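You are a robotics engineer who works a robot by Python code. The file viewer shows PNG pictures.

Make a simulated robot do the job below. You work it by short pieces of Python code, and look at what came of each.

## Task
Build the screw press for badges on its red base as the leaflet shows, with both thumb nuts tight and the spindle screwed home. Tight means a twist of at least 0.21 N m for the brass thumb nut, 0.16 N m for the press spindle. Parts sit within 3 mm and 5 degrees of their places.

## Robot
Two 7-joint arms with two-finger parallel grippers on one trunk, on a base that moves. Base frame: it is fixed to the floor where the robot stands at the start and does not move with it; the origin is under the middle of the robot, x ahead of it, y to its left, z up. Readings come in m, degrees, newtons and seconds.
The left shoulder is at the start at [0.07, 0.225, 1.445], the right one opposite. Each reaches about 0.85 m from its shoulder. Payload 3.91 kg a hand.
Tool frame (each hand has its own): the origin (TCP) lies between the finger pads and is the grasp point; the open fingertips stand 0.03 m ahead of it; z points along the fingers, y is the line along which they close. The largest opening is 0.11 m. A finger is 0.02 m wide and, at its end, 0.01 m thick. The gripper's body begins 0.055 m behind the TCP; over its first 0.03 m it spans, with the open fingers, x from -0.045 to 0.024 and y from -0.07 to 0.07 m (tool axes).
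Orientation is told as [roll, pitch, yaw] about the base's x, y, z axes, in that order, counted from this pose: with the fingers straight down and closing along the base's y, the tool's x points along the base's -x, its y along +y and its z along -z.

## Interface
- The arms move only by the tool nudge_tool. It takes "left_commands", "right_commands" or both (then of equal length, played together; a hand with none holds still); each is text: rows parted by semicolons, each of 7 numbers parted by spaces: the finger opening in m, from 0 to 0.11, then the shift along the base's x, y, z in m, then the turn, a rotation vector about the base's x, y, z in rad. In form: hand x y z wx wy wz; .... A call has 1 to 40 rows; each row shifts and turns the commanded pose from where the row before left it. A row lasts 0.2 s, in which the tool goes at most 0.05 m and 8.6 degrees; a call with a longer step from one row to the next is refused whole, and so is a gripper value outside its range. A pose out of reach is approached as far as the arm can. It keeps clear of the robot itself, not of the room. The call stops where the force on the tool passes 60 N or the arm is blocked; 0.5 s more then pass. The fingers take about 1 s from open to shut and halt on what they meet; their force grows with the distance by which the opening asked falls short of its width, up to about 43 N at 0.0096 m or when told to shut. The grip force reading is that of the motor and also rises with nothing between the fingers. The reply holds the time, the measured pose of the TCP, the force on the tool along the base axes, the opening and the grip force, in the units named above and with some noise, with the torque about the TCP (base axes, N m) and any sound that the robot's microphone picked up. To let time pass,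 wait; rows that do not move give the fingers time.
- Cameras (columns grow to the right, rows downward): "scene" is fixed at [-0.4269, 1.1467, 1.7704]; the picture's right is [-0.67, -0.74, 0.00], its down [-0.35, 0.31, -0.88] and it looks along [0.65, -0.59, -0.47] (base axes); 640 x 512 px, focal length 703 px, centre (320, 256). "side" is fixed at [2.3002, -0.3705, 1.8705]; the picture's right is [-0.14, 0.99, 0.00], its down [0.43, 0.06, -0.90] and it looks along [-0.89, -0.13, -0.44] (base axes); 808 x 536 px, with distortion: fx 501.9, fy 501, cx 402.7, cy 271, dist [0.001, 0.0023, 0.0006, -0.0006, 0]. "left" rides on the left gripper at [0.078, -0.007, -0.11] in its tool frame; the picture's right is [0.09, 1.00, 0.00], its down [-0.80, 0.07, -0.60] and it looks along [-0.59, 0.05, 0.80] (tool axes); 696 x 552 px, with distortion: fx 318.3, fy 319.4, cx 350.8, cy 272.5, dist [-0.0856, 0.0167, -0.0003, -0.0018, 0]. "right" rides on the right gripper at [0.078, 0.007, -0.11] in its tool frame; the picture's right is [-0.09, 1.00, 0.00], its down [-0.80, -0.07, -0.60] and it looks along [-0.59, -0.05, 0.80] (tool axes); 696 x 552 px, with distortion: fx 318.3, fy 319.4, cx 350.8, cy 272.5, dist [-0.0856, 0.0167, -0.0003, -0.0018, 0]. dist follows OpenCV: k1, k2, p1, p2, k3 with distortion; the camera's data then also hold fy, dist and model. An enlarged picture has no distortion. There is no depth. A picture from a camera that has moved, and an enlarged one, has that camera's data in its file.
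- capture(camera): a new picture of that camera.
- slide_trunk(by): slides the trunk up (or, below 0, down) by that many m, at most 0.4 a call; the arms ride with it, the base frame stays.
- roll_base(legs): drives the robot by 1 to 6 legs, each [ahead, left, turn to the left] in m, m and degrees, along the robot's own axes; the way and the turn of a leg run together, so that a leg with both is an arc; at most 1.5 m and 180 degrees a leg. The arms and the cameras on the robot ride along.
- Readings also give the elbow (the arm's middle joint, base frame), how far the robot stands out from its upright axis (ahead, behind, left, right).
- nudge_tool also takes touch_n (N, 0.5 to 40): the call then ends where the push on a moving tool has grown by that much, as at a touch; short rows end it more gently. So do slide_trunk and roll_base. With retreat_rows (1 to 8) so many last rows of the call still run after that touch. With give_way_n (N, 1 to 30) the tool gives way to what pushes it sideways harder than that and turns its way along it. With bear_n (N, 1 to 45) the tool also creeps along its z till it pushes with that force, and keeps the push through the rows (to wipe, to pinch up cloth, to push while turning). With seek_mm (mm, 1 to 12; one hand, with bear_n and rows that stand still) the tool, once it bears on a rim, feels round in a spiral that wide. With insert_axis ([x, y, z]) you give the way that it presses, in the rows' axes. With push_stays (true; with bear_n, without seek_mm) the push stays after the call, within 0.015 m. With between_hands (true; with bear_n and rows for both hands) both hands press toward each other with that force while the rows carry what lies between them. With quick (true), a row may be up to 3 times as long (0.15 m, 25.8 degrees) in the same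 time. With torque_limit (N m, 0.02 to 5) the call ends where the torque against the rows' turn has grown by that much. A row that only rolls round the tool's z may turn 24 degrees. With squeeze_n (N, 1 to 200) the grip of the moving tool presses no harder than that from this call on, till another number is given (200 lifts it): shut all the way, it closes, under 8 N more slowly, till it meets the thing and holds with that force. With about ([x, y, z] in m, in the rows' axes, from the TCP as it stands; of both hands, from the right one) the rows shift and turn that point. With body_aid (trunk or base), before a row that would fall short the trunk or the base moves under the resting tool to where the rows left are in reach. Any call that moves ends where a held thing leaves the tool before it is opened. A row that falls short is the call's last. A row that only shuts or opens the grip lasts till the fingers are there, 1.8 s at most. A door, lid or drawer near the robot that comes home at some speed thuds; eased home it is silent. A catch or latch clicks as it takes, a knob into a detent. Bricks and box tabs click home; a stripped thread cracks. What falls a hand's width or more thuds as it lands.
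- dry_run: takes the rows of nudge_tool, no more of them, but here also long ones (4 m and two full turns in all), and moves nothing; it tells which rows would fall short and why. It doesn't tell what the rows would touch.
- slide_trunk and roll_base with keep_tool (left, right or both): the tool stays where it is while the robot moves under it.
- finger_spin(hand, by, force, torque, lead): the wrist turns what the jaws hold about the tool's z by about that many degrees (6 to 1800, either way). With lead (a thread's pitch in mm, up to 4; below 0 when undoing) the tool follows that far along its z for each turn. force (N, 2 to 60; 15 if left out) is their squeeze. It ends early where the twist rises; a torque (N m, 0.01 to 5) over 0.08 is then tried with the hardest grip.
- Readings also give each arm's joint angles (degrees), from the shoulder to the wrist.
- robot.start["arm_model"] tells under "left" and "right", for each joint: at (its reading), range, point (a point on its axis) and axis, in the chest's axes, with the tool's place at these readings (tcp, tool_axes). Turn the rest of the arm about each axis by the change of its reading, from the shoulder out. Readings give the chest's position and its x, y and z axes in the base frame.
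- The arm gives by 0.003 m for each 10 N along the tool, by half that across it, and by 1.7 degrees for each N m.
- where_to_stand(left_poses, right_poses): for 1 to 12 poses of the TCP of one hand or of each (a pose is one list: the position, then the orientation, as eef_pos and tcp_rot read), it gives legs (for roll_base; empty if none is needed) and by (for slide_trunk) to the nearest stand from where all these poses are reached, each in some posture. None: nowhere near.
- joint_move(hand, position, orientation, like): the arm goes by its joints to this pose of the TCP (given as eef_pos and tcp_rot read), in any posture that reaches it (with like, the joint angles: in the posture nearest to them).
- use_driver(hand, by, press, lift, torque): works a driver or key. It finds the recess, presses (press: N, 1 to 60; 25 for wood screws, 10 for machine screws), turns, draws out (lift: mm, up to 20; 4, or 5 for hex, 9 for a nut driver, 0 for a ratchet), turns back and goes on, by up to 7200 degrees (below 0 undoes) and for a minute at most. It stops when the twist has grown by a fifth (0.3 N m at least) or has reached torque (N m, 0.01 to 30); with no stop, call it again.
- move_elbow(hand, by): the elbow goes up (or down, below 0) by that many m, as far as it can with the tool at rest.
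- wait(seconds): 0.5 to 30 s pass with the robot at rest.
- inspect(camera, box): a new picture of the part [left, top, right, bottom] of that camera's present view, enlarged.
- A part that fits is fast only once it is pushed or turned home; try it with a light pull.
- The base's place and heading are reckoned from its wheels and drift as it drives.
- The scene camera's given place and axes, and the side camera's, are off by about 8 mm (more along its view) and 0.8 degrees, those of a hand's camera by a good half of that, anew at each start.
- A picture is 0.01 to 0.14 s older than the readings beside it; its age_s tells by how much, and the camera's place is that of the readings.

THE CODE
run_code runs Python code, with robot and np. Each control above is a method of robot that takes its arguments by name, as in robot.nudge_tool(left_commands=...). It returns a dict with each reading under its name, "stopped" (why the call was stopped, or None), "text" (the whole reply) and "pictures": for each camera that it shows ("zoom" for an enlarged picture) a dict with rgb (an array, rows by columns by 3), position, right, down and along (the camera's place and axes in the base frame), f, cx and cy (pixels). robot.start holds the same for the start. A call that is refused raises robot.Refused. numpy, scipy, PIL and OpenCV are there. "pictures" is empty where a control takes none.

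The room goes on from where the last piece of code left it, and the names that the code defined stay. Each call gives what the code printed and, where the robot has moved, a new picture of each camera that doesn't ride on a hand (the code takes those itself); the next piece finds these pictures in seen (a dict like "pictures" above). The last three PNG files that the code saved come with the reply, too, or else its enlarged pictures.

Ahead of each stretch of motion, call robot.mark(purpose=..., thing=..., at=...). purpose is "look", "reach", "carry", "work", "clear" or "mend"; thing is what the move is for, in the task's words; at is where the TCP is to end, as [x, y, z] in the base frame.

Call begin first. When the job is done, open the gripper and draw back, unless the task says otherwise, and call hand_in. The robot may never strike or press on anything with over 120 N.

Request:
begin()

```text
The code runs in /workdir/runs/start0.
time_s: 0.0
left_eef_pos: [0.5406, 0.3194, 1.0239]
left_tcp_rot: [0.0, 0.1, 0.0]
left_ft_force: [0.4, -0.4, -0.3]
left_ft_torque: [0.01, -0.03, -0.01]
left_width: 0.1101
left_finger_force: 0.0
left_joint angles: [21.0, 7.5, -0.3, 78.4, 37.3, -101.7, -39.1]
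left_elbow: [0.1972, 0.2632, 1.1741]
right_eef_pos: [0.3621, -0.1004, 1.0261]
right_tcp_rot: [0.1, 0.1, 0.0]
right_ft_force: [1.0, -1.1, 0.1]
right_ft_torque: [0.03, 0.03, -0.01]
right_width: 0.1098
right_finger_force: 0.1
right_joint angles: [-11.5, 1.8, -19.6, 115.7, -8.9, -104.3, 28.2]
right_elbow: [0.0298, -0.2273, 1.1454]
trunk travel left (down, up): [-0.94, 0.0]
robot x, y, heading: [0.0001, 0.002, -0.1]
stands out: [0.592, 0.265, 0.39, 0.29]
chest position: [0.0044, 0.0017, 1.4457]
chest axes: [[1.0, 0.0, -0.0031], [0.0, 1.0, -0.0006], [0.0031, 0.0006, 1.0]]
at 0 s; pictures: scene, side
```

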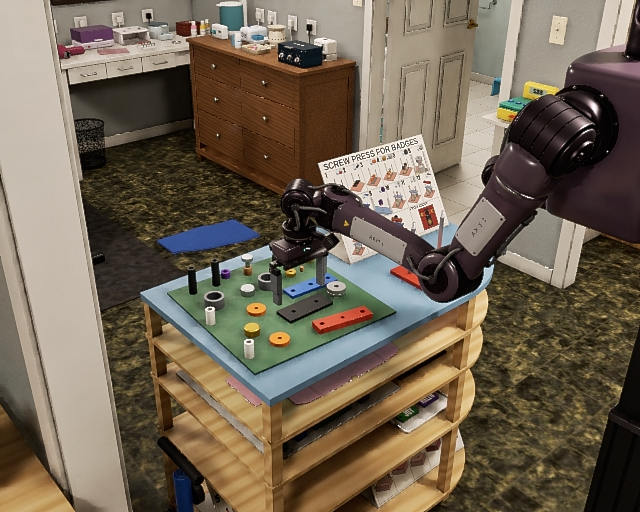

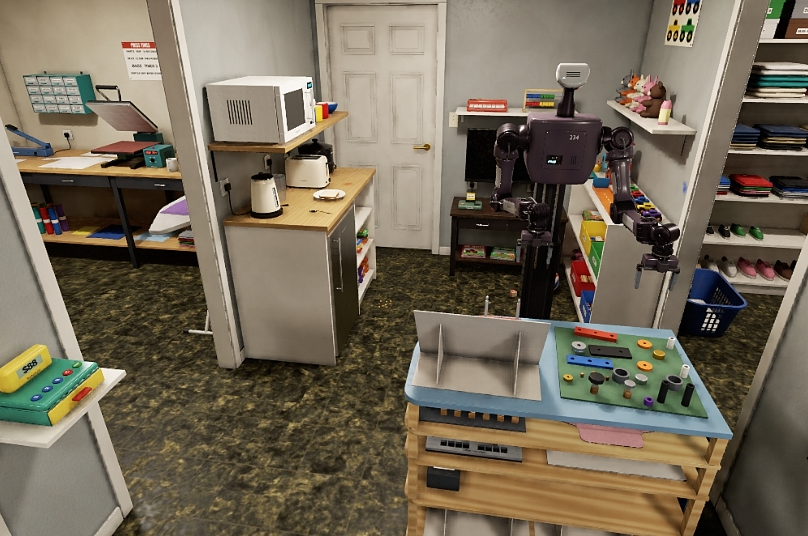

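```python
from PIL import Image
import cv2, os, json
print(robot.start.keys())
print(robot.start['text'] if 'text' in robot.start else '')
def sv(rgb,name): Image.fromarray(np.asarray(rgb).astype(np.uint8)).save(name)
L=robot.capture(camera='left'); R=robot.capture(camera='right')
print(L['text'])
for k,v in L['pictures']['left'].items():
    if k!='rgb': print(k,v)
sv(L['pictures']['left']['rgb'],'l0.png'); sv(R['pictures']['right']['rgb'],'r0.png')
z=robot.inspect(camera='scene',box=[310,125,460,270]); sv(z['pictures']['zoom']['rgb'],'z.png')
print(z['text'])
print(robot.start['arm_model'])
```

```text
dict_keys(['stopped', 'text', 'time_s', 'left_eef_pos', 'left_tcp_rot', 'left_ft_force', 'left_ft_torque', 'left_width', 'left_finger_force', 'left_joint angles', 'left_elbow', 'right_eef_pos', 'right_tcp_rot', 'right_ft_force', 'right_ft_torque', 'right_width', 'right_finger_force', 'right_joint angles', 'right_elbow', 'trunk travel left (down, up)', 'robot x, y, heading', 'stands out', 'chest position', 'chest axes', 'pictures', 'arm_model'])
time_s: 0.0
left_eef_pos: [0.5406, 0.3194, 1.0239]
left_tcp_rot: [0.0, 0.1, 0.0]
left_ft_force: [0.4, -0.4, -0.3]
left_ft_torque: [0.01, -0.03, -0.01]
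left_width: 0.1101
left_finger_force: 0.0
left_joint angles: [21.0, 7.5, -0.3, 78.4, 37.3, -101.7, -39.1]
left_elbow: [0.1972, 0.2632, 1.1741]
right_eef_pos: [0.3621, -0.1004, 1.0261]
right_tcp_rot: [0.1, 0.1, 0.0]
right_ft_force: [1.0, -1.1, 0.1]
right_ft_torque: [0.03, 0.03, -0.01]
right_width: 0.1098
right_finger_force: 0.1
right_joint angles: [-11.5, 1.8, -19.6, 115.7, -8.9, -104.3, 28.2]
right_elbow: [0.0298, -0.2273, 1.1454]
trunk travel left (down, up): [-0.94, 0.0]
robot x, y, heading: [0.0001, 0.002, -0.1]
stands out: [0.592, 0.265, 0.39, 0.29]
chest position: [0.0044, 0.0017, 1.4457]
chest axes: [[1.0, 0.0, -0.0031], [0.0, 1.0, -0.0006], [0.0031, 0.0006, 1.0]]
taken
position [0.4632 0.3132 1.1343]
right [-8.710e-02  9.962e-01 -8.000e-04]
down [0.8012 0.0706 0.5943]
along [ 0.592   0.0512 -0.8043]
f 318.3
cx 350.8
cy 272.5
fy 319.4
dist [-0.0856  0.0167 -0.0003 -0.0018  0.    ]
model radial
age_s 0.081
3.53 times; it has an f, cx and cy of its own
{'left': {'at': [20.99, 7.48, -0.26, 78.39, 37.3, -101.75, -39.14], 'range': [[-66.0, 170.0], [-23.0, 147.0], [-147.0, 147.0], [2.0, 144.0], [-84.0, 84.0], [-115.0, 115.0], [-172.0, 172.0]], 'point': [[0.0655, 0.1541, 0.0005], [0.0655, 0.2241, 0.0005], [0.0977, 0.2359, -0.0827], [0.1916, 0.2632, -0.2696], [0.4758, 0.272, -0.2415], [0.5326, 0.3183, -0.2259], [0.5329, 0.3184, -0.2809]], 'axis': [[0.0, -1.0, -0.0006], [0.9325, -0.0002, 0.3612], [-0.3581, -0.1309, 0.9245], [0.0427, -0.9914, -0.1238], [-0.1631, -0.1292, 0.9781], [0.6313, -0.7756, 0.0029], [-0.0053, -0.0006, 1.0]], 'slides': [False, False, False, False, False, False, False], 'tcp': [0.5336, 0.3184, -0.4159], 'tool_axes': [[-1.0, 0.0, -0.0053], [0.0, 1.0, 0.0006], [0.0053, 0.0006, -1.0]]}, 'right': {'at': [-11.53, 1.82, -19.6, 115.74, -8.91, -104.32, 28.18],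 'range': [[-66.0, 170.0], [-23.0, 147.0], [-147.0, 147.0], [2.0, 144.0], [-84.0, 84.0], [-115.0, 115.0], [-172.0, 172.0]], 'point': [[0.0655, -0.1559, 0.0003], [0.0655, -0.2259, 0.0003], [0.0478, -0.2287, -0.0879], [0.0249, -0.2286, -0.2976], [0.2903, -0.1363, -0.2459], [0.3542, -0.102, -0.227], [0.3545, -0.1019, -0.282]], 'axis': [[0.0, -1.0, -0.0006], [-0.9804, -0.0001, 0.1968], [-0.1967, -0.0312, -0.98], [0.3347, -0.9416, -0.0373], [0.223, 0.1176, -0.9677], [0.4724, -0.8814, 0.0018], [0.0051, 0.0007, -1.0]], 'slides': [False, False, False, False, False, False, False], 'tcp': [0.3552, -0.1018, -0.417], 'tool_axes': [[-1.0, -0.0002, -0.0051], [-0.0002, 1.0, 0.0007], [0.0051, 0.0007, -1.0]]}}
at 0 s; pictures: l0.png, r0.png, z.png
```

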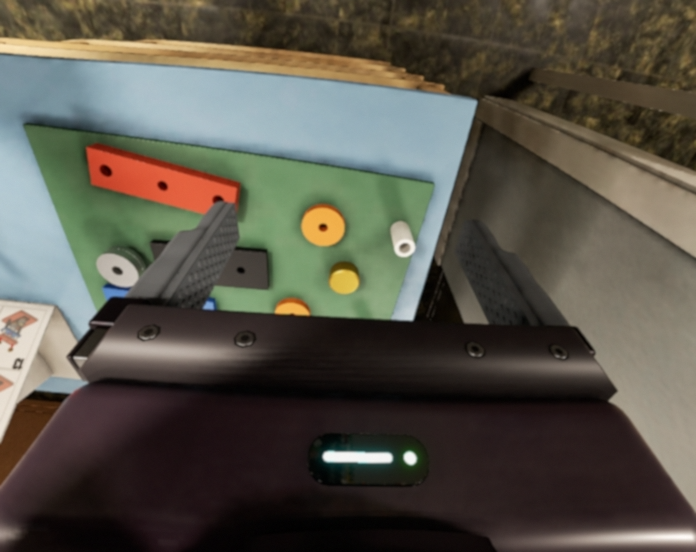

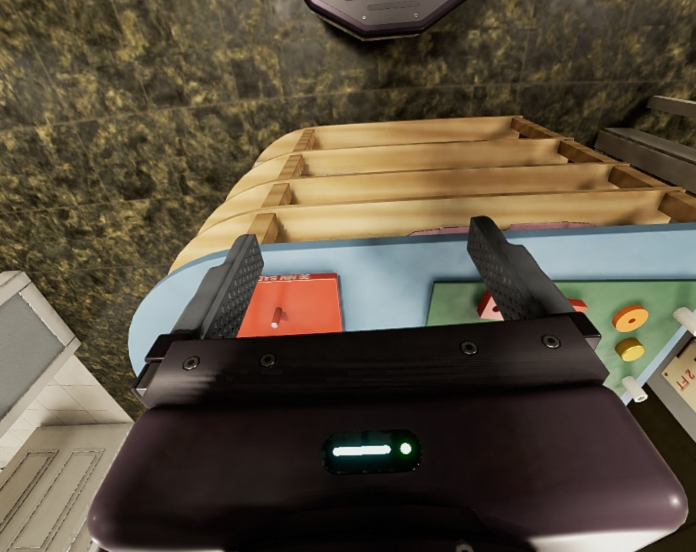

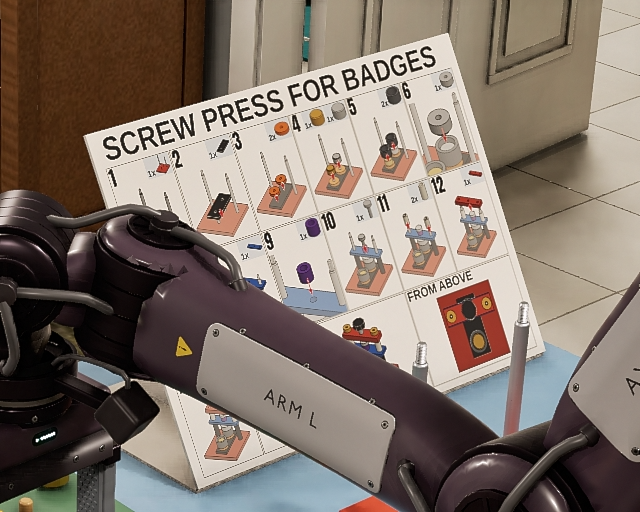

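```python
def zoom(cam,box,name):
    z=robot.inspect(camera=cam,box=box); p=z['pictures']['zoom']; sv(p['rgb'],name); return p
zoom('scene',[325,150,385,200],'z1.png')
zoom('scene',[375,135,440,190],'z2.png')
zoom('scene',[370,170,445,232],'z3.png')
```

```text
at 0 s; pictures: z1.png, z2.png, z3.png
```

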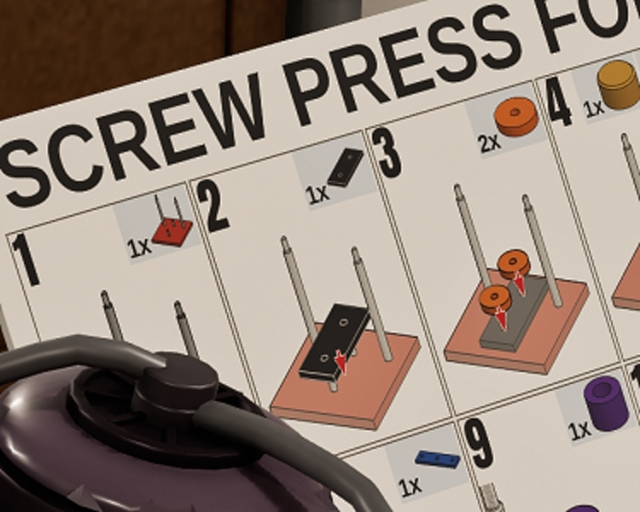

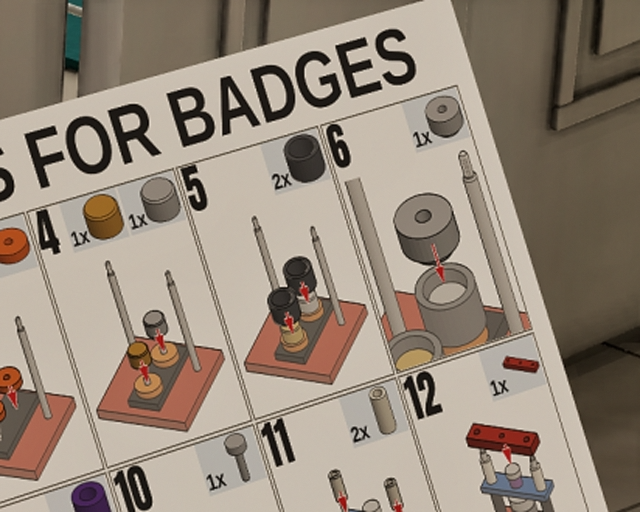

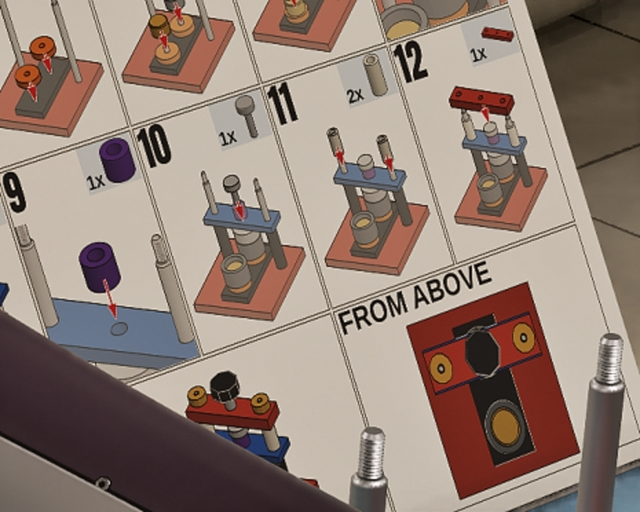

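```python
zoom('scene',[175,240,295,345],'z1.png')
zoom('scene',[260,250,400,362],'z2.png')
zoom('side',[545,315,715,425],'z3.png')
```

```text
at 0 s; pictures: z1.png, z2.png, z3.png
```

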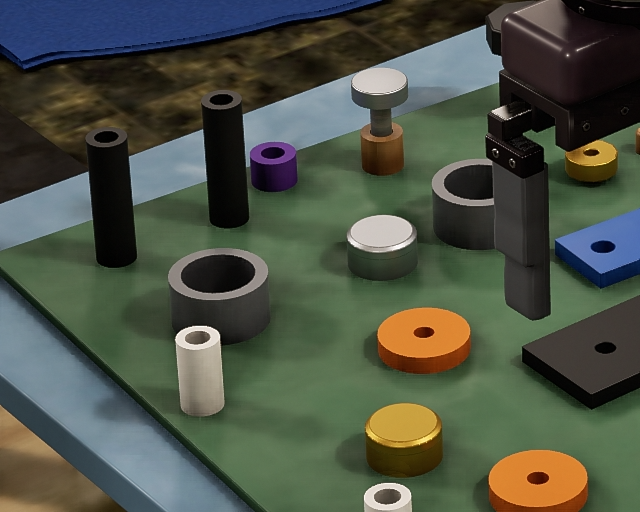

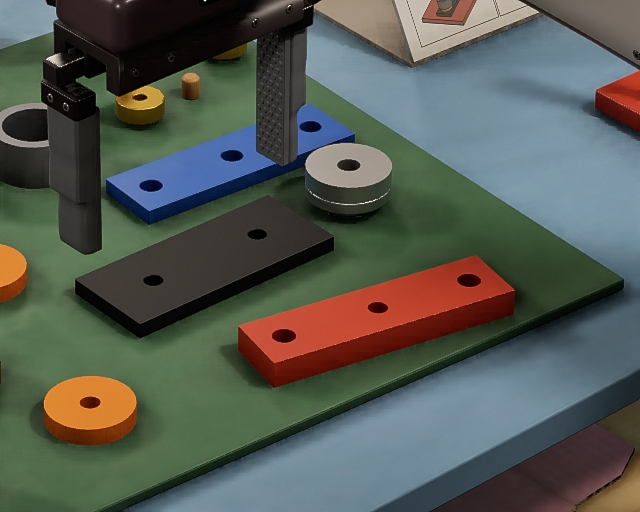

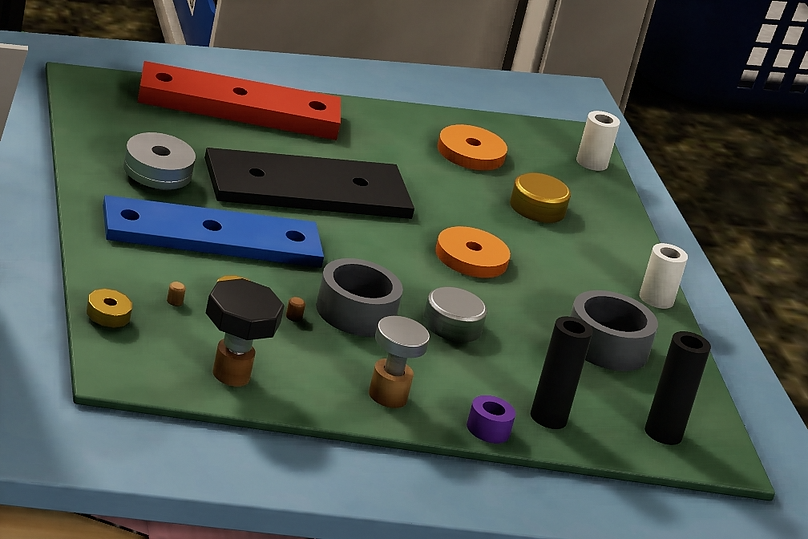

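```python
zoom('right',[220,240,380,360],'z1.png')
zoom('scene',[340,195,446,280],'z2.png')
zoom('left',[0,285,130,420],'z3.png')
for c in ['scene','side']:
    print({k:v for k,v in robot.start['pictures'][c].items() if k!='rgb'})
```

```text
{'position': array([-0.4269,  1.1467,  1.7704]), 'right': array([-0.6717, -0.7408,  0.    ]), 'down': array([-0.3473,  0.3149, -0.8833]), 'along': array([ 0.6544, -0.5933, -0.4689]), 'f': 703.4, 'cx': 320.0, 'cy': 256.0, 'age_s': 0.091}
{'position': array([ 2.3002, -0.3705,  1.8705]), 'right': array([-0.1396,  0.9902,  0.    ]), 'down': array([ 0.4325,  0.061 , -0.8996]), 'along': array([-0.8908, -0.1255, -0.4368]), 'f': 501.9, 'cx': 402.7, 'cy': 271.0, 'fy': 501.0, 'dist': array([ 0.001 ,  0.0023,  0.0006, -0.0006,  0.    ]), 'model': 'radial', 'age_s': 0.085}
at 0 s; pictures: z1.png, z2.png, z3.png
```

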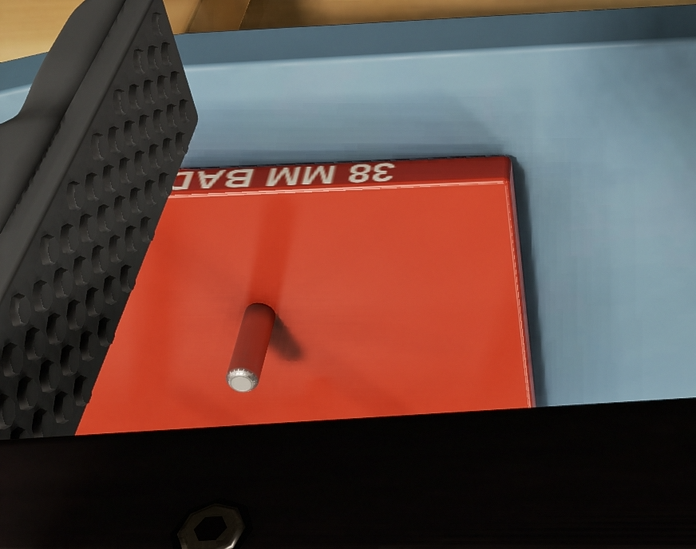

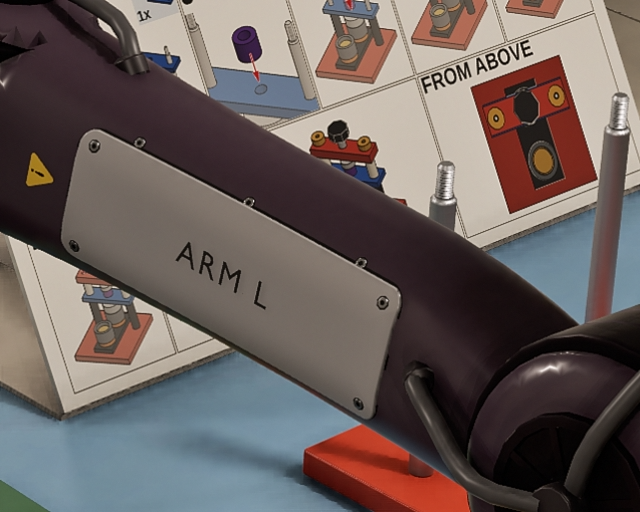

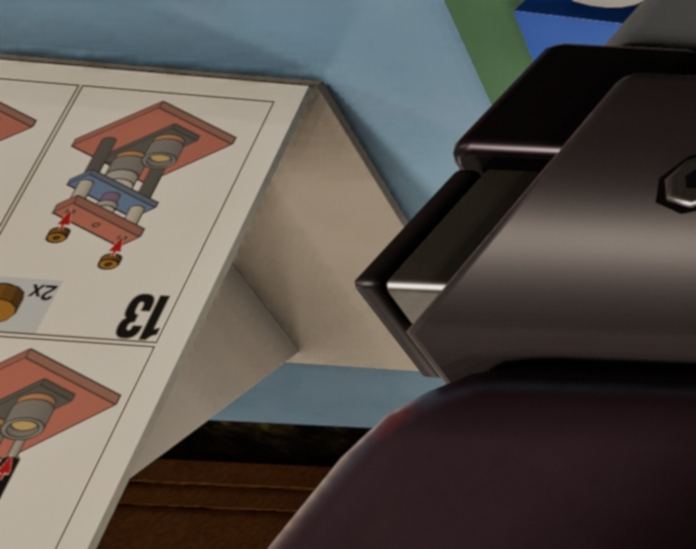

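```python
from scipy.spatial.transform import Rotation as Rot
from scipy.optimize import least_squares
np.set_printoptions(precision=4,suppress=True,linewidth=160)
def camR(p): return np.array([p['right'],p['down'],p['along']],float).T
def Kof(p): return np.array([[p['f'],0,p['cx']],[0,p.get('fy',p['f']),p['cy']],[0,0,1.]])
def norm_uv(p,uv):
    d=p.get('dist',None)
    if d is None: d=np.zeros(5)
    return cv2.undistortPointsIter(np.array(uv,float).reshape(-1,1,2),Kof(p),np.array(d,float),None,None,(3,50,1e-9)).reshape(-1,2)
def ray(p,uv):
    n=norm_uv(p,uv)[0]; d=camR(p)@np.array([n[0],n[1],1.]); return np.array(p['position'],float),d/np.linalg.norm(d)
def proj(p,X):
    X=np.atleast_2d(X); Y=(X-np.array(p['position']))@camR(p)
    d=p.get('dist',None)
    if d is None: d=np.zeros(5)
    return cv2.projectPoints(Y.astype(float),np.zeros(3),np.zeros(3),Kof(p),np.array(d,float))[0].reshape(-1,2)
def tri(obs):
    A=np.zeros((3,3));b=np.zeros(3);rs=[ray(p,uv) for p,uv in obs]
    for o,d in rs:
        M=np.eye(3)-np.outer(d,d);A+=M;b+=M@o
    X=np.linalg.solve(A,b)
    return X,[np.linalg.norm(np.cross(X-o,d)) for o,d in rs]
def onz(p,uv,z):
    o,d=ray(p,uv); return o+d*(z-o[2])/d[2]
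zA=zoom('scene',[175,240,295,345],'zA.png')
zB=zoom('scene',[260,250,400,362],'zB.png')
zC=zoom('side',[545,315,715,425],'zC.png')
print({k:v for k,v in zA.items() if k!='rgb'},zA['rgb'].shape)
zD=zoom('left',[70,130,290,320],'zD.png')
zE=zoom('left',[250,170,450,330],'zE.png')
zF=zoom('right',[440,250,696,420],'zF.png')
print({k:v for k,v in zD.items() if k!='rgb'},zD['rgb'].shape)
L0=L['pictures']['left'];R0=R['pictures']['right'];SC=robot.start['pictures']['scene'];SI=robot.start['pictures']['side']
```

```text
{'position': array([-0.4269,  1.1467,  1.7704]), 'right': array([-0.6717, -0.7408,  0.    ]), 'down': array([-0.3473,  0.3149, -0.8833]), 'along': array([ 0.6544, -0.5933, -0.4689]), 'f': 3429.7, 'cx': 734.5, 'cy': 78.0, 'age_s': 0.091} (512, 640, 3)
{'position': array([0.4632, 0.3132, 1.1343]), 'right': array([-0.0871,  0.9962, -0.0008]), 'down': array([0.8012, 0.0706, 0.5943]), 'along': array([ 0.592 ,  0.0512, -0.8043]), 'f': 859.6, 'cx': 837.7, 'cy': 412.8, 'age_s': 0.081} (549, 696, 3)
at 0 s; pictures: zD.png, zE.png, zF.png
```

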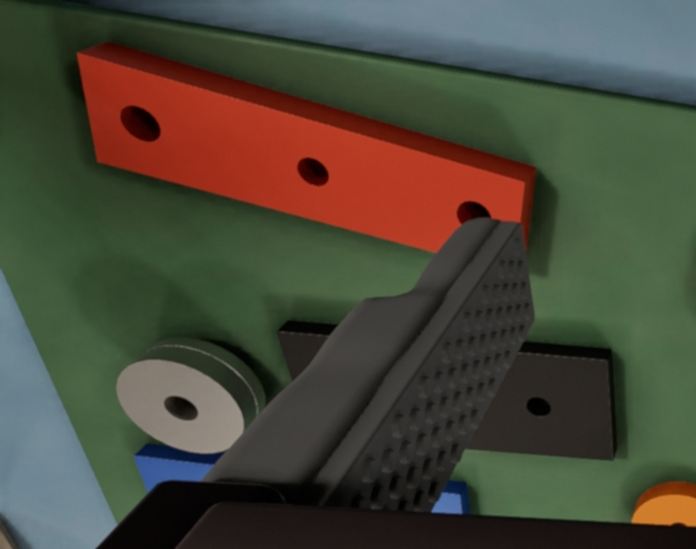

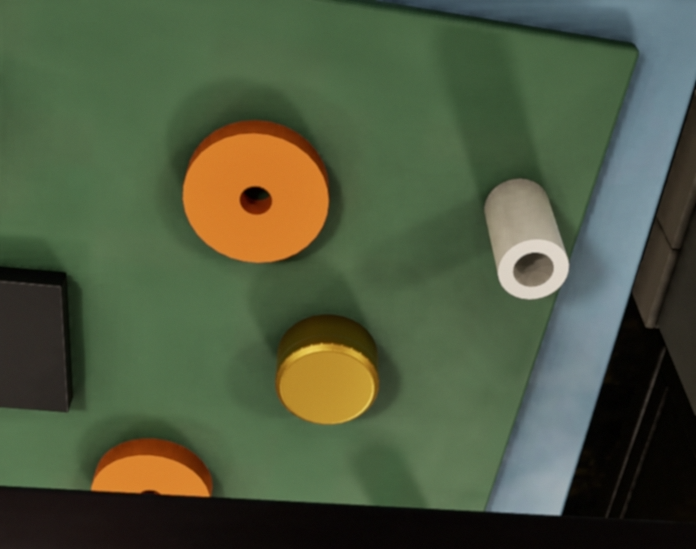

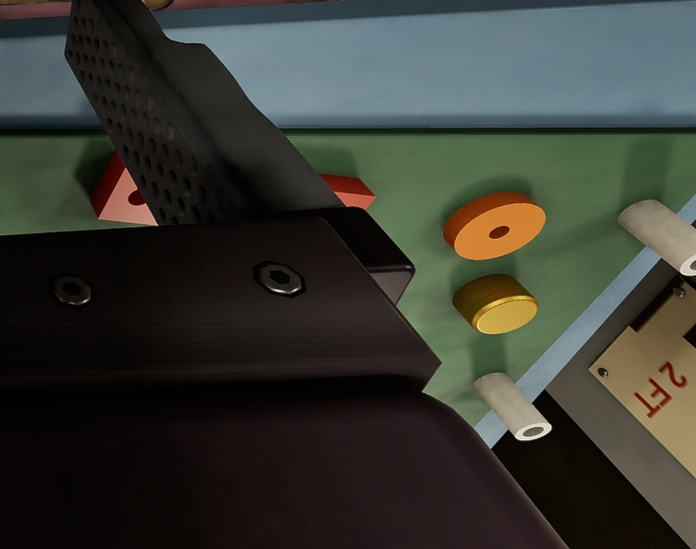

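```python
for p,c in [(zA,'scene'),(zB,'scene'),(zC,'side'),(zD,'left'),(zE,'left'),(zF,'right')]: p['cam']=c
OBS={
'redR':[(zB,(469,280)),(zC,(164,77)),(zD,(140,123))],
'redM':[(zB,(378,307)),(zC,(240,91)),(zD,(313,171))],
'redL':[(zB,(284,336)),(zC,(317,105))],
'blkR':[(zB,(257,234)),(zC,(257,172))],
'blkL':[(zB,(153,280)),(zC,(361,182)),(zD,(539,406))],
'updie':[(zB,(348,165)),(zC,(160,151)),(zD,(181,407))],
'bluR':[(zB,(311,126)),(zC,(130,215))],
'bluM':[(zB,(232,155)),(zC,(212,225))],
'bluL':[(zB,(151,185)),(zC,(295,236))],
'or1':[(zB,(90,402)),(zA,(538,478)),(zC,(473,142)),(zE,(255,200)),(zF,(499,232))],
'or2':[(zA,(424,332)),(zC,(473,246))],
'gold':[(zA,(404,421)),(zC,(543,185)),(zE,(327,386)),(zF,(505,316))],
'silver':[(zA,(382,231)),(zC,(457,300))],
'wh1':[(zA,(387,495)),(zC,(603,117)),(zE,(533,269))],
'wh2':[(zA,(198,337)),(zC,(669,253)),(zF,(533,432))],
'ring1':[(zA,(218,272)),(zC,(615,313))],
'ring2':[(zA,(479,180)),(zC,(361,279))],
'bt1':[(zA,(107,136)),(zC,(692,342))],
'bt2':[(zA,(222,99)),(zC,(572,326))],
'purple':[(zA,(273,152)),(zC,(492,407))],
'ram':[(zA,(379,81)),(zC,(402,330))],
'matNR':[(zB,(623,282)),(zC,(47,63))],
}
CAMS=['scene','side','left','right']
def corr(p,c):
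    # c: 6-vector, translation & rotation in the camera's own axes
    q=dict(p);Rm=camR(p);R2=Rm@Rot.from_rotvec(c[3:]).as_matrix()
    q['position']=np.array(p['position'])+Rm@c[:3];q['right'],q['down'],q['along']=R2.T
    return q
def pproj(p,X):
    Y=(np.atleast_2d(X)-np.array(p['position']))@camR(p)
    x=Y[:,0]/Y[:,2];y=Y[:,1]/Y[:,2]
    d=p.get('dist',None)
    if d is not None:
        r2=x*x+y*y;k=1+d[0]*r2+d[1]*r2*r2+d[4]*r2**3
        x,y=x*k+2*d[2]*x*y+d[3]*(r2+2*x*x),y*k+d[2]*(r2+2*y*y)+2*d[3]*x*y
    return np.stack([p['f']*x+p['cx'],p.get('fy',p['f'])*y+p['cy']],1)
def BA(OBS,verbose=True):
    names=list(OBS);X0=[tri(OBS[n])[0] for n in names]
    def res(v):
        C={c:v[6*i:6*i+6] for i,c in enumerate(CAMS)};P=v[24:].reshape(-1,3);r=[]
        for c in CAMS:
            s=1 if c in('scene','side') else .55
            r+=list(C[c][:3]/(.006*s))+list(C[c][3:]/(.009*s))
        for n,X in zip(names,P):
            for p,uv in OBS[n]:
                r+=list((pproj(corr(p,C[p['cam']]),X)[0]-uv)/1.0)
        return np.array(r)
    s=least_squares(res,np.r_[np.zeros(24),np.ravel(X0)],loss='soft_l1',x_scale=.001)
    C={c:s.x[6*i:6*i+6] for i,c in enumerate(CAMS)};P=dict(zip(names,s.x[24:].reshape(-1,3)))
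    if verbose:
        for c in CAMS: print(c,C[c][:3]*1000,np.degrees(C[c][3:]))
        for n in names: print(n,P[n],[np.round(pproj(corr(p,C[p['cam']]),P[n])[0]-uv,1).tolist() for p,uv in OBS[n]])
    return C,P
C,P=BA(OBS)
```

```text
scene [ 0.3568  0.382  -8.6254] [-0.2276  0.2079 -0.7398]
side [ 2.8387 -0.0537  3.0806] [-0.0784 -0.1046 -0.0369]
left [-1.7635  2.9082  1.4348] [-0.1582  0.0077  0.1488]
right [-0.2392 -0.8863 -0.0245] [ 0.0422 -0.0262 -0.0091]
redR [0.5879 0.0715 0.8254] [[0.2, -0.2], [-0.2, -0.1], [0.2, 0.0]]
redM [0.6008 0.1282 0.8255] [[-0.3, 0.2], [0.1, -0.1], [-0.2, 0.0]]
redL [0.6134 0.1846 0.8253] [[0.3, -0.1], [0.4, 0.3]]
blkR [0.706  0.1212 0.8195] [[-0.0, 0.0], [-0.0, -0.0]]
blkL [0.7078 0.1963 0.8193] [[-0.5, 0.3], [-0.3, -0.3], [-0.1, 0.0]]
updie [0.7102 0.0472 0.8341] [[0.6, -0.3], [0.2, 0.2], [0.2, 0.0]]
bluR [0.7757 0.0164 0.8194] [[-0.7, 0.3], [-0.7, -0.5]]
bluM [0.7806 0.0744 0.8196] [[-0.2, 0.1], [-0.2, -0.2]]
bluL [0.7857 0.1319 0.8194] [[-0.2, 0.1], [-0.2, -0.1]]
or1 [0.6402 0.2956 0.8196] [[-0.2, -0.2], [-0.3, -0.6], [0.1, -0.4], [0.2, -0.3], [-0.5, -0.4]]
or2 [0.7802 0.2572 0.8194] [[-0.0, 0.0], [-0.0, -0.0]]
gold [0.7087 0.3241 0.8293] [[-0.3, 1.3], [-0.6, 0.4], [-0.8, 0.2], [1.4, 0.4]]
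silver [0.8619 0.2224 0.8298] [[0.2, -0.1], [0.2, 0.1]]
wh1 [0.6404 0.3842 0.8501] [[1.1, -0.2], [0.3, 0.8], [0.3, 0.1]]
wh2 [0.8119 0.3735 0.8495] [[-0.3, 0.1], [0.0, -0.8], [-0.4, -0.0]]
ring1 [0.8728 0.3204 0.8381] [[-0.3, 0.0], [-0.3, -0.1]]
ring2 [0.8591 0.1579 0.8384] [[0.6, -0.2], [0.7, 0.4]]
bt1 [0.961  0.3279 0.8845] [[-1.2, 0.1], [-1.2, -0.3]]
bt2 [0.9552 0.2576 0.8844] [[0.3, -0.1], [0.3, 0.1]]
purple [0.9734 0.2147 0.8279] [[0.3, -0.1], [0.3, 0.1]]
ram [0.9476 0.1584 0.8639] [[0.7, -0.2], [0.7, 0.3]]
matNR [ 0.55   -0.0128  0.8071] [[0.2, -0.1], [0.3, 0.2]]
at 0 s; pictures: none, as the robot has not moved
```

```python
zG=zoom('side',[450,275,570,355],'zG.png');zG['cam']='side'
zH=zoom('scene',[375,205,481,290],'zH.png');zH['cam']='scene'
zI=zoom('side',[552,355,672,420],'zI.png');zI['cam']='side'
```

```text
at 0 s; pictures: zG.png, zH.png, zI.png
```

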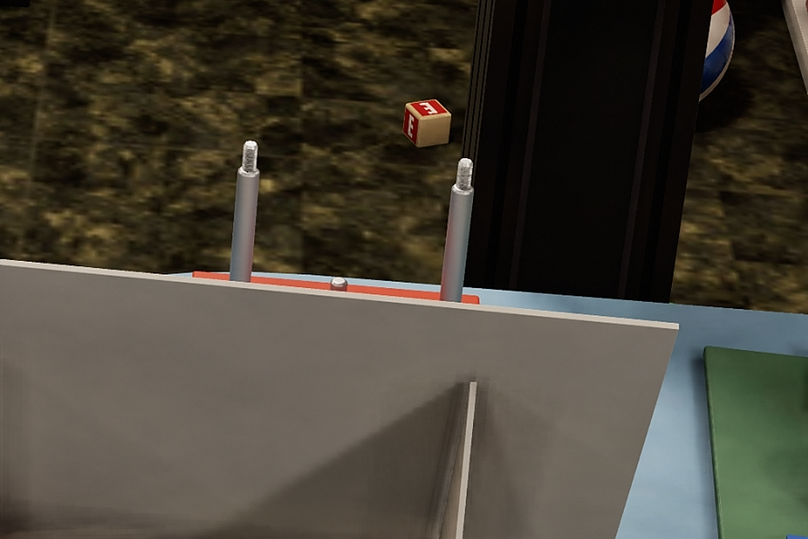

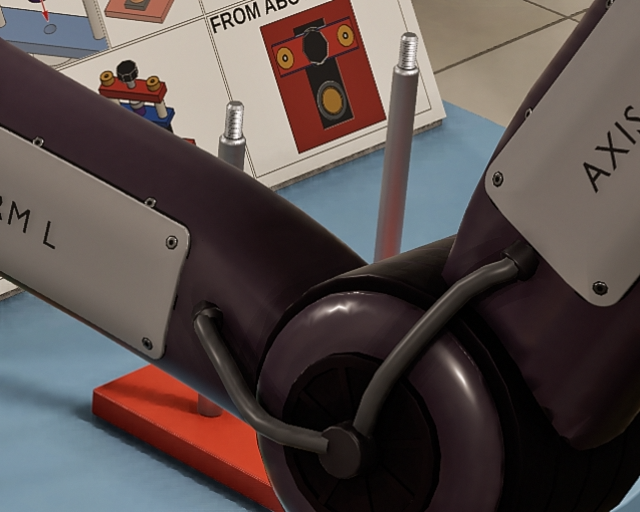

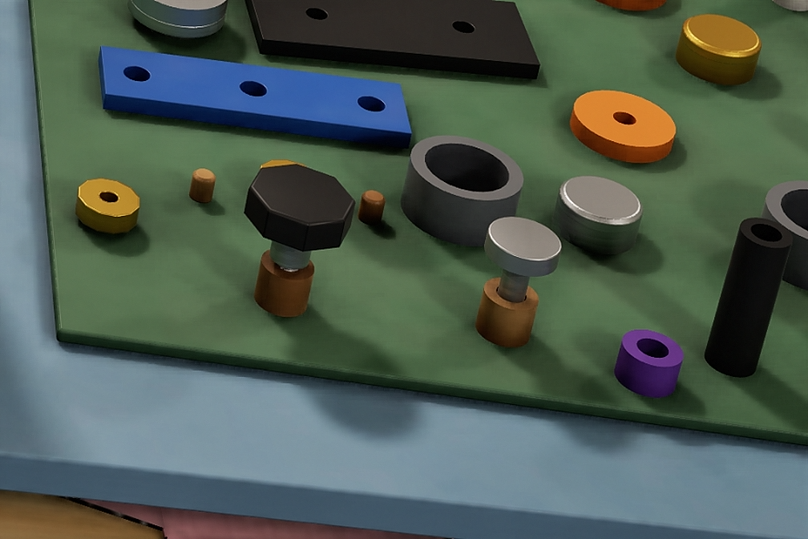

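```python
zJ=zoom('right',[220,240,380,360],'zJ.png');zJ['cam']='right'
OBS['colL']=[(zH,(235,104)),(zG,(465,161))]
OBS['colR']=[(zH,(409,36)),(zG,(250,144))]
OBS['pinF']=[(zJ,(241,381)),(zG,(339,280))]
OBS['baseNL']=[(zJ,(514,157)),(zG,(479,296))]
C,P=BA(OBS)
def cc(p): return corr(p,C[p['cam']])
print(np.linalg.norm(P['colL']-P['colR']))
for n,(p,uv,z) in dict(nut2=(zI,(108,196),.821),nut1=(zB,(140,97),.821),nut1b=(zA,(591,152),.821),spin=(zI,(300,196),.87),spinbase=(zI,(282,302),.809),rambase=(zI,(504,332),.809),peg1=(zI,(202,196),.809),peg2=(zI,(371,217),.809),baseFL=(zH,(93,392),.822),colLbase=(zH,(210,410),.822)).items():
    print(n,onz(cc(p),uv,z))
# black plate corners
for uv in [(76,279),(269,196),(333,236),(140,322)]: print('blk',onz(cc(zB),uv,.8194))
for uv in [(239,324),(476,256),(515,291),(275,362)]: print('red',onz(cc(zB),uv,.8254))
for uv in [(104,196),(319,222),(324,256),(107,226)]: print('blu',onz(cc(zC),uv,.8194))
def diam(p,uv,wpx,X):
    q=cc(p);d=(X-q['position'])@q['along']; return wpx*d/q['f']
for n,p,w in [('or2',zA,93),('gold',zA,77),('silver',zA,71),('ring1',zA,100),('wh2',zA,45),('bt1',zA,42),('purple',zA,47),('ram',zA,57),('updie',zB,87),('colR',zH,26)]:
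    print(n,diam(p,None,w,P[n]))
```

```text
scene [-1.3901  2.6117 -7.3519] [-0.2414  0.1375 -0.4147]
side [4.0197 0.5676 6.0748] [-0.2037 -0.0042 -0.0162]
left [0.0442 3.6158 6.0657] [-0.3163  0.1345  0.3977]
right [-4.7384 -0.121  -2.6185] [ 0.1137  0.029  -0.094 ]
redR [0.5909 0.0752 0.8219] [[-0.0, -0.3], [-0.4, -0.1], [0.2, -0.1]]
redM [0.604  0.1317 0.8221] [[-0.4, 0.1], [-0.2, -0.1], [-0.1, -0.1]]
redL [0.6167 0.1881 0.8221] [[0.2, -0.1], [0.2, 0.2]]
blkR [0.7091 0.1247 0.8164] [[-0.1, 0.0], [-0.1, -0.1]]
blkL [0.7113 0.1995 0.8164] [[-0.4, 0.3], [-0.5, -0.4], [0.0, 0.1]]
updie [0.7129 0.0508 0.8309] [[0.5, -0.2], [0.1, 0.1], [0.2, 0.1]]
bluR [0.7785 0.02   0.8163] [[-0.8, 0.3], [-0.8, -0.6]]
bluM [0.7836 0.0778 0.8167] [[-0.3, 0.1], [-0.3, -0.2]]
bluL [0.789  0.1352 0.8166] [[-0.3, 0.1], [-0.3, -0.2]]
or1 [0.6441 0.2987 0.8164] [[-0.2, 0.1], [-0.3, -0.4], [-0.1, -0.1], [0.0, -0.4], [-0.1, 0.1]]
or2 [0.784  0.2602 0.8169] [[0.0, -0.0], [0.0, 0.0]]
gold [0.7127 0.3271 0.8266] [[-0.2, 1.4], [-0.6, 0.4], [-0.8, 0.3], [1.8, 0.3]]
silver [0.8655 0.2253 0.8275] [[0.2, -0.1], [0.2, 0.1]]
wh1 [0.6445 0.3872 0.8474] [[1.0, -0.1], [0.4, 0.6], [0.2, 0.2]]
wh2 [0.8161 0.3761 0.8475] [[-0.3, -0.1], [0.3, -0.9], [-0.6, -0.4]]
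ring1 [0.8768 0.323  0.836 ] [[-0.1, 0.0], [-0.1, -0.1]]
ring2 [0.8624 0.1609 0.836 ] [[0.6, -0.2], [0.6, 0.3]]
bt1 [0.965  0.3301 0.8828] [[-1.1, 0.1], [-1.1, -0.3]]
bt2 [0.9589 0.26   0.8825] [[0.3, -0.1], [0.3, 0.1]]
purple [0.977  0.2174 0.826 ] [[0.4, -0.1], [0.4, 0.2]]
ram [0.9509 0.1611 0.8618] [[0.6, -0.1], [0.6, 0.3]]
matNR [ 0.5526 -0.0087  0.8033] [[0.2, -0.1], [0.2, 0.2]]
colL [ 0.6499 -0.1698  0.9694] [[0.1, -0.1], [0.1, 0.2]]
colR [ 0.646  -0.2854  0.9689] [[0.1, -0.0], [0.1, 0.1]]
pinF [ 0.5737 -0.2245  0.8436] [[0.2, -0.0], [-0.4, -0.1]]
baseNL [ 0.522  -0.1365  0.8087] [[-0.4, -0.0], [1.3, 0.1]]
0.11560743608432132
nut2 [ 0.8916 -0.0114  0.821 ]
nut1 [0.8659 0.0787 0.821 ]
nut1b [0.8662 0.0786 0.821 ]
spin [0.9447 0.0612 0.87  ]
spinbase [0.9467 0.0625 0.809 ]
rambase [0.9544 0.1617 0.809 ]
peg1 [0.869 0.039 0.809]
peg2 [0.8743 0.1187 0.809 ]
baseFL [ 0.6879 -0.1306  0.822 ]
colLbase [ 0.6413 -0.1583  0.822 ]
blk [0.7363 0.2332 0.8194]
blk [0.7314 0.0955 0.8194]
blk [0.6758 0.0976 0.8194]
blk [0.6806 0.2343 0.8194]
red [0.6373 0.2019 0.8254]
red [0.6015 0.0594 0.8254]
red [0.5626 0.0688 0.8254]
red [0.5981 0.2116 0.8254]
blu [0.7618 0.004  0.8194]
blu [0.773  0.1553 0.8194]
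blu [0.815  0.1494 0.8194]
blu [0.7999 0.0006 0.8194]
or2 0.04807647528064337
gold 0.03776779315452459
silver 0.03812973485075458
ring1 0.05210747528094224
wh2 0.022444501183384865
bt1 0.022266886809341312
purple 0.02630949988148755
ram 0.03189895737313315
updie 0.04990728047883298
colR 0.011876417506051958
at 0 s; pictures: zJ.png
```

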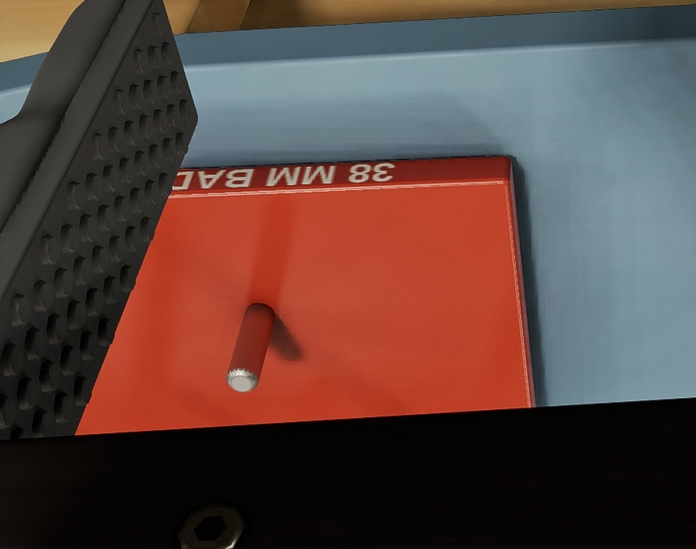

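```python
OBS['baseNL']=[(zJ,(510,181)),(zG,(479,296))]
C,P=BA(OBS,False)
for c in CAMS: print(c,C[c][:3]*1000,np.degrees(C[c][3:]))
for n in P: print(n,P[n])
zK=zoom('scene',[245,170,385,310],'zK.png');zK['cam']='scene'
zL=zoom('side',[610,205,710,295],'zL.png');zL['cam']='side'
zM=zoom('side',[485,185,585,275],'zM.png');zM['cam']='side'
```

```text
scene [-0.8033  2.3391 -6.9382] [-0.2507  0.1109 -0.4139]
side [4.0136 0.7576 5.5497] [-0.2264 -0.0171 -0.0646]
left [0.0111 3.7716 6.3481] [-0.3139  0.1403  0.3765]
right [-3.9433 -0.1988 -2.6855] [ 0.1    -0.0305 -0.0726]
redR [0.5914 0.0751 0.8217]
redM [0.6044 0.1316 0.8219]
redL [0.6171 0.188  0.822 ]
blkR [0.7095 0.1246 0.8162]
blkL [0.7116 0.1995 0.8163]
updie [0.7134 0.0507 0.8307]
bluR [0.7789 0.02   0.8161]
bluM [0.784  0.0778 0.8165]
bluL [0.7894 0.1352 0.8165]
or1 [0.6443 0.2987 0.8164]
or2 [0.7843 0.2603 0.8168]
gold [0.7129 0.3271 0.8266]
silver [0.8658 0.2253 0.8274]
wh1 [0.6447 0.3872 0.8473]
wh2 [0.8163 0.3761 0.8474]
ring1 [0.877  0.3231 0.836 ]
ring2 [0.8628 0.161  0.8359]
bt1 [0.9652 0.3302 0.8827]
bt2 [0.9591 0.2602 0.8825]
purple [0.9773 0.2175 0.8259]
ram [0.9512 0.1612 0.8616]
matNR [ 0.5531 -0.0088  0.803 ]
colL [ 0.6505 -0.17    0.969 ]
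colR [ 0.6467 -0.2856  0.9685]
pinF [ 0.5742 -0.2245  0.8431]
baseNL [ 0.5286 -0.1379  0.8119]
at 0 s; pictures: zK.png, zL.png, zM.png
```

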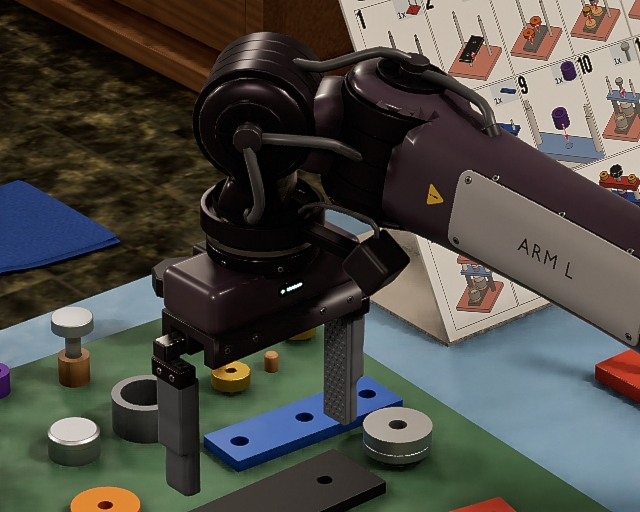

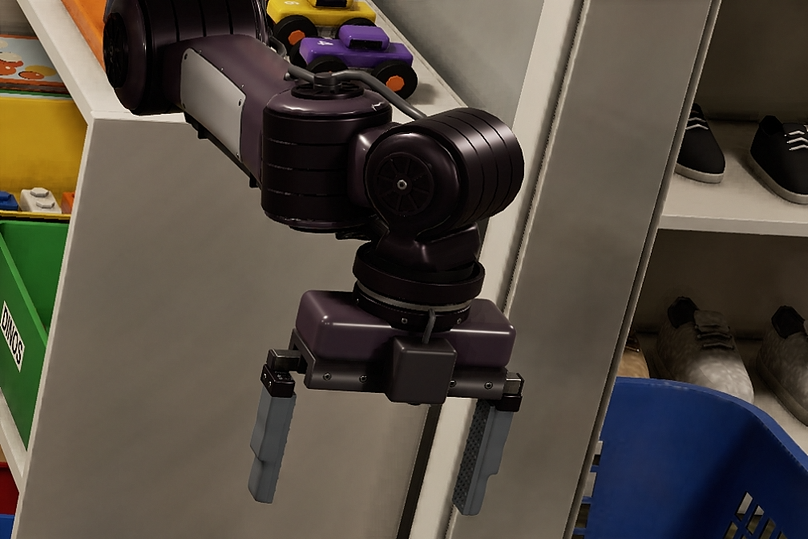

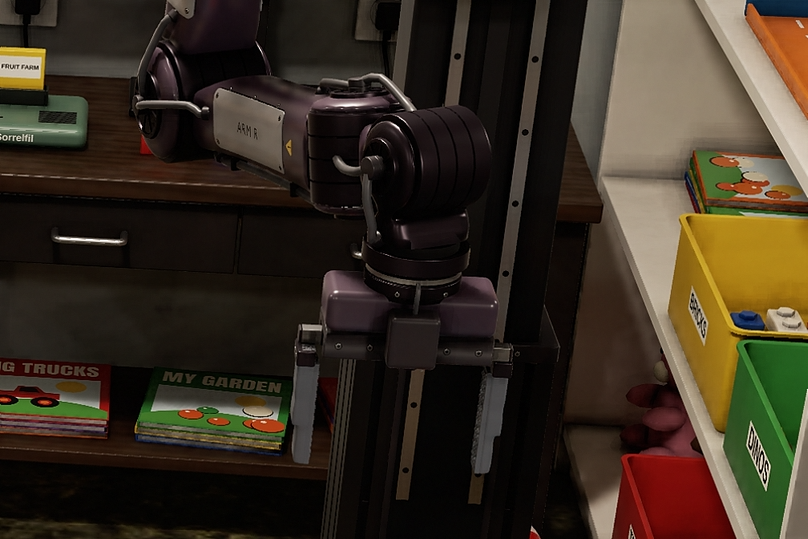

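```python
for p,c in [(L0,'left'),(R0,'right'),(SC,'scene'),(SI,'side')]: p['cam']=c
zt=.80
print('table near-left',onz(cc(L0),(477,99),zt),onz(cc(SC),(263,397),zt))
print('table edge',onz(cc(R0),(270,249),zt),onz(cc(R0),(690,229),zt),onz(cc(R0),(132,330),zt))
print('table far-left',onz(cc(SC),(140,292),zt),onz(cc(SI),(732,434),zt))
print('table far-right',onz(cc(SI),(412,395),zt))
print('low shelf',onz(cc(R0),(305,127),.08),onz(cc(R0),(518,116),.08))
for z in (.1,.2,.3): print('robot base front',onz(cc(R0),(380,38),z),onz(cc(R0),(425,33),z),onz(cc(R0),(345,33),z))
print('leaflet bottom',onz(cc(SC),(351,263),zt),onz(cc(SC),(448,224),zt))
print('leaflet top',tri([(cc(SC),(318,162)),(cc(SI),(550,323))]),tri([(cc(SC),(421,134)),(cc(SI),(414,310))]))
print('door frame L',onz(cc(L0),(482,98),0),onz(cc(L0),(533,70),0),onz(cc(R0),(597,135),0),onz(cc(R0),(650,100),0))
print('shelf unit',onz(cc(SI),(578,322),0))
zoom('side',[560,230,808,536],'z1.png');zoom('left',[400,0,696,235],'z2.png');zoom('right',[440,0,696,235],'z3.png')
```

```text
table near-left [0.5022 0.4391 0.8   ] [0.5171 0.4486 0.8   ]
table edge [ 0.4839 -0.2174  0.8   ] [0.4976 0.3258 0.8   ] [ 0.6116 -0.4758  0.8   ]
table far-left [1.0731 0.4277 0.8   ] [1.0697 0.427  0.8   ]
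table far-right [ 1.0321 -0.5149  0.8   ]
low shelf [ 0.4828 -0.2611  0.08  ] [0.4985 0.4072 0.08  ]
robot base front [ 0.2674 -0.0182  0.1   ] [0.2644 0.1035 0.1   ] [ 0.2481 -0.1114  0.1   ]
robot base front [ 0.2688 -0.0259  0.2   ] [0.2661 0.0841 0.2   ] [ 0.2514 -0.1101  0.2   ]
robot base front [ 0.2703 -0.0335  0.3   ] [0.2678 0.0648 0.3   ] [ 0.2547 -0.1087  0.3   ]
leaflet bottom [ 0.8171 -0.1056  0.8   ] [ 0.7975 -0.5205  0.8   ]
leaflet top (array([ 0.9638, -0.1086,  1.0649]), [np.float64(0.0004977683279039181), np.float64(0.0004977683279038111)]) (array([ 0.9395, -0.523 ,  1.0624]), [np.float64(0.000850224918219316), np.float64(0.000850224918219144)])
door frame L [0.575  0.7573 0.    ] [0.4758 0.8976 0.    ] [0.5911 0.7492 0.    ] [0.4831 0.9028 0.    ]
shelf unit [-0.8458  0.4297  0.    ]
at 0 s; pictures: z1.png, z2.png, z3.png
```

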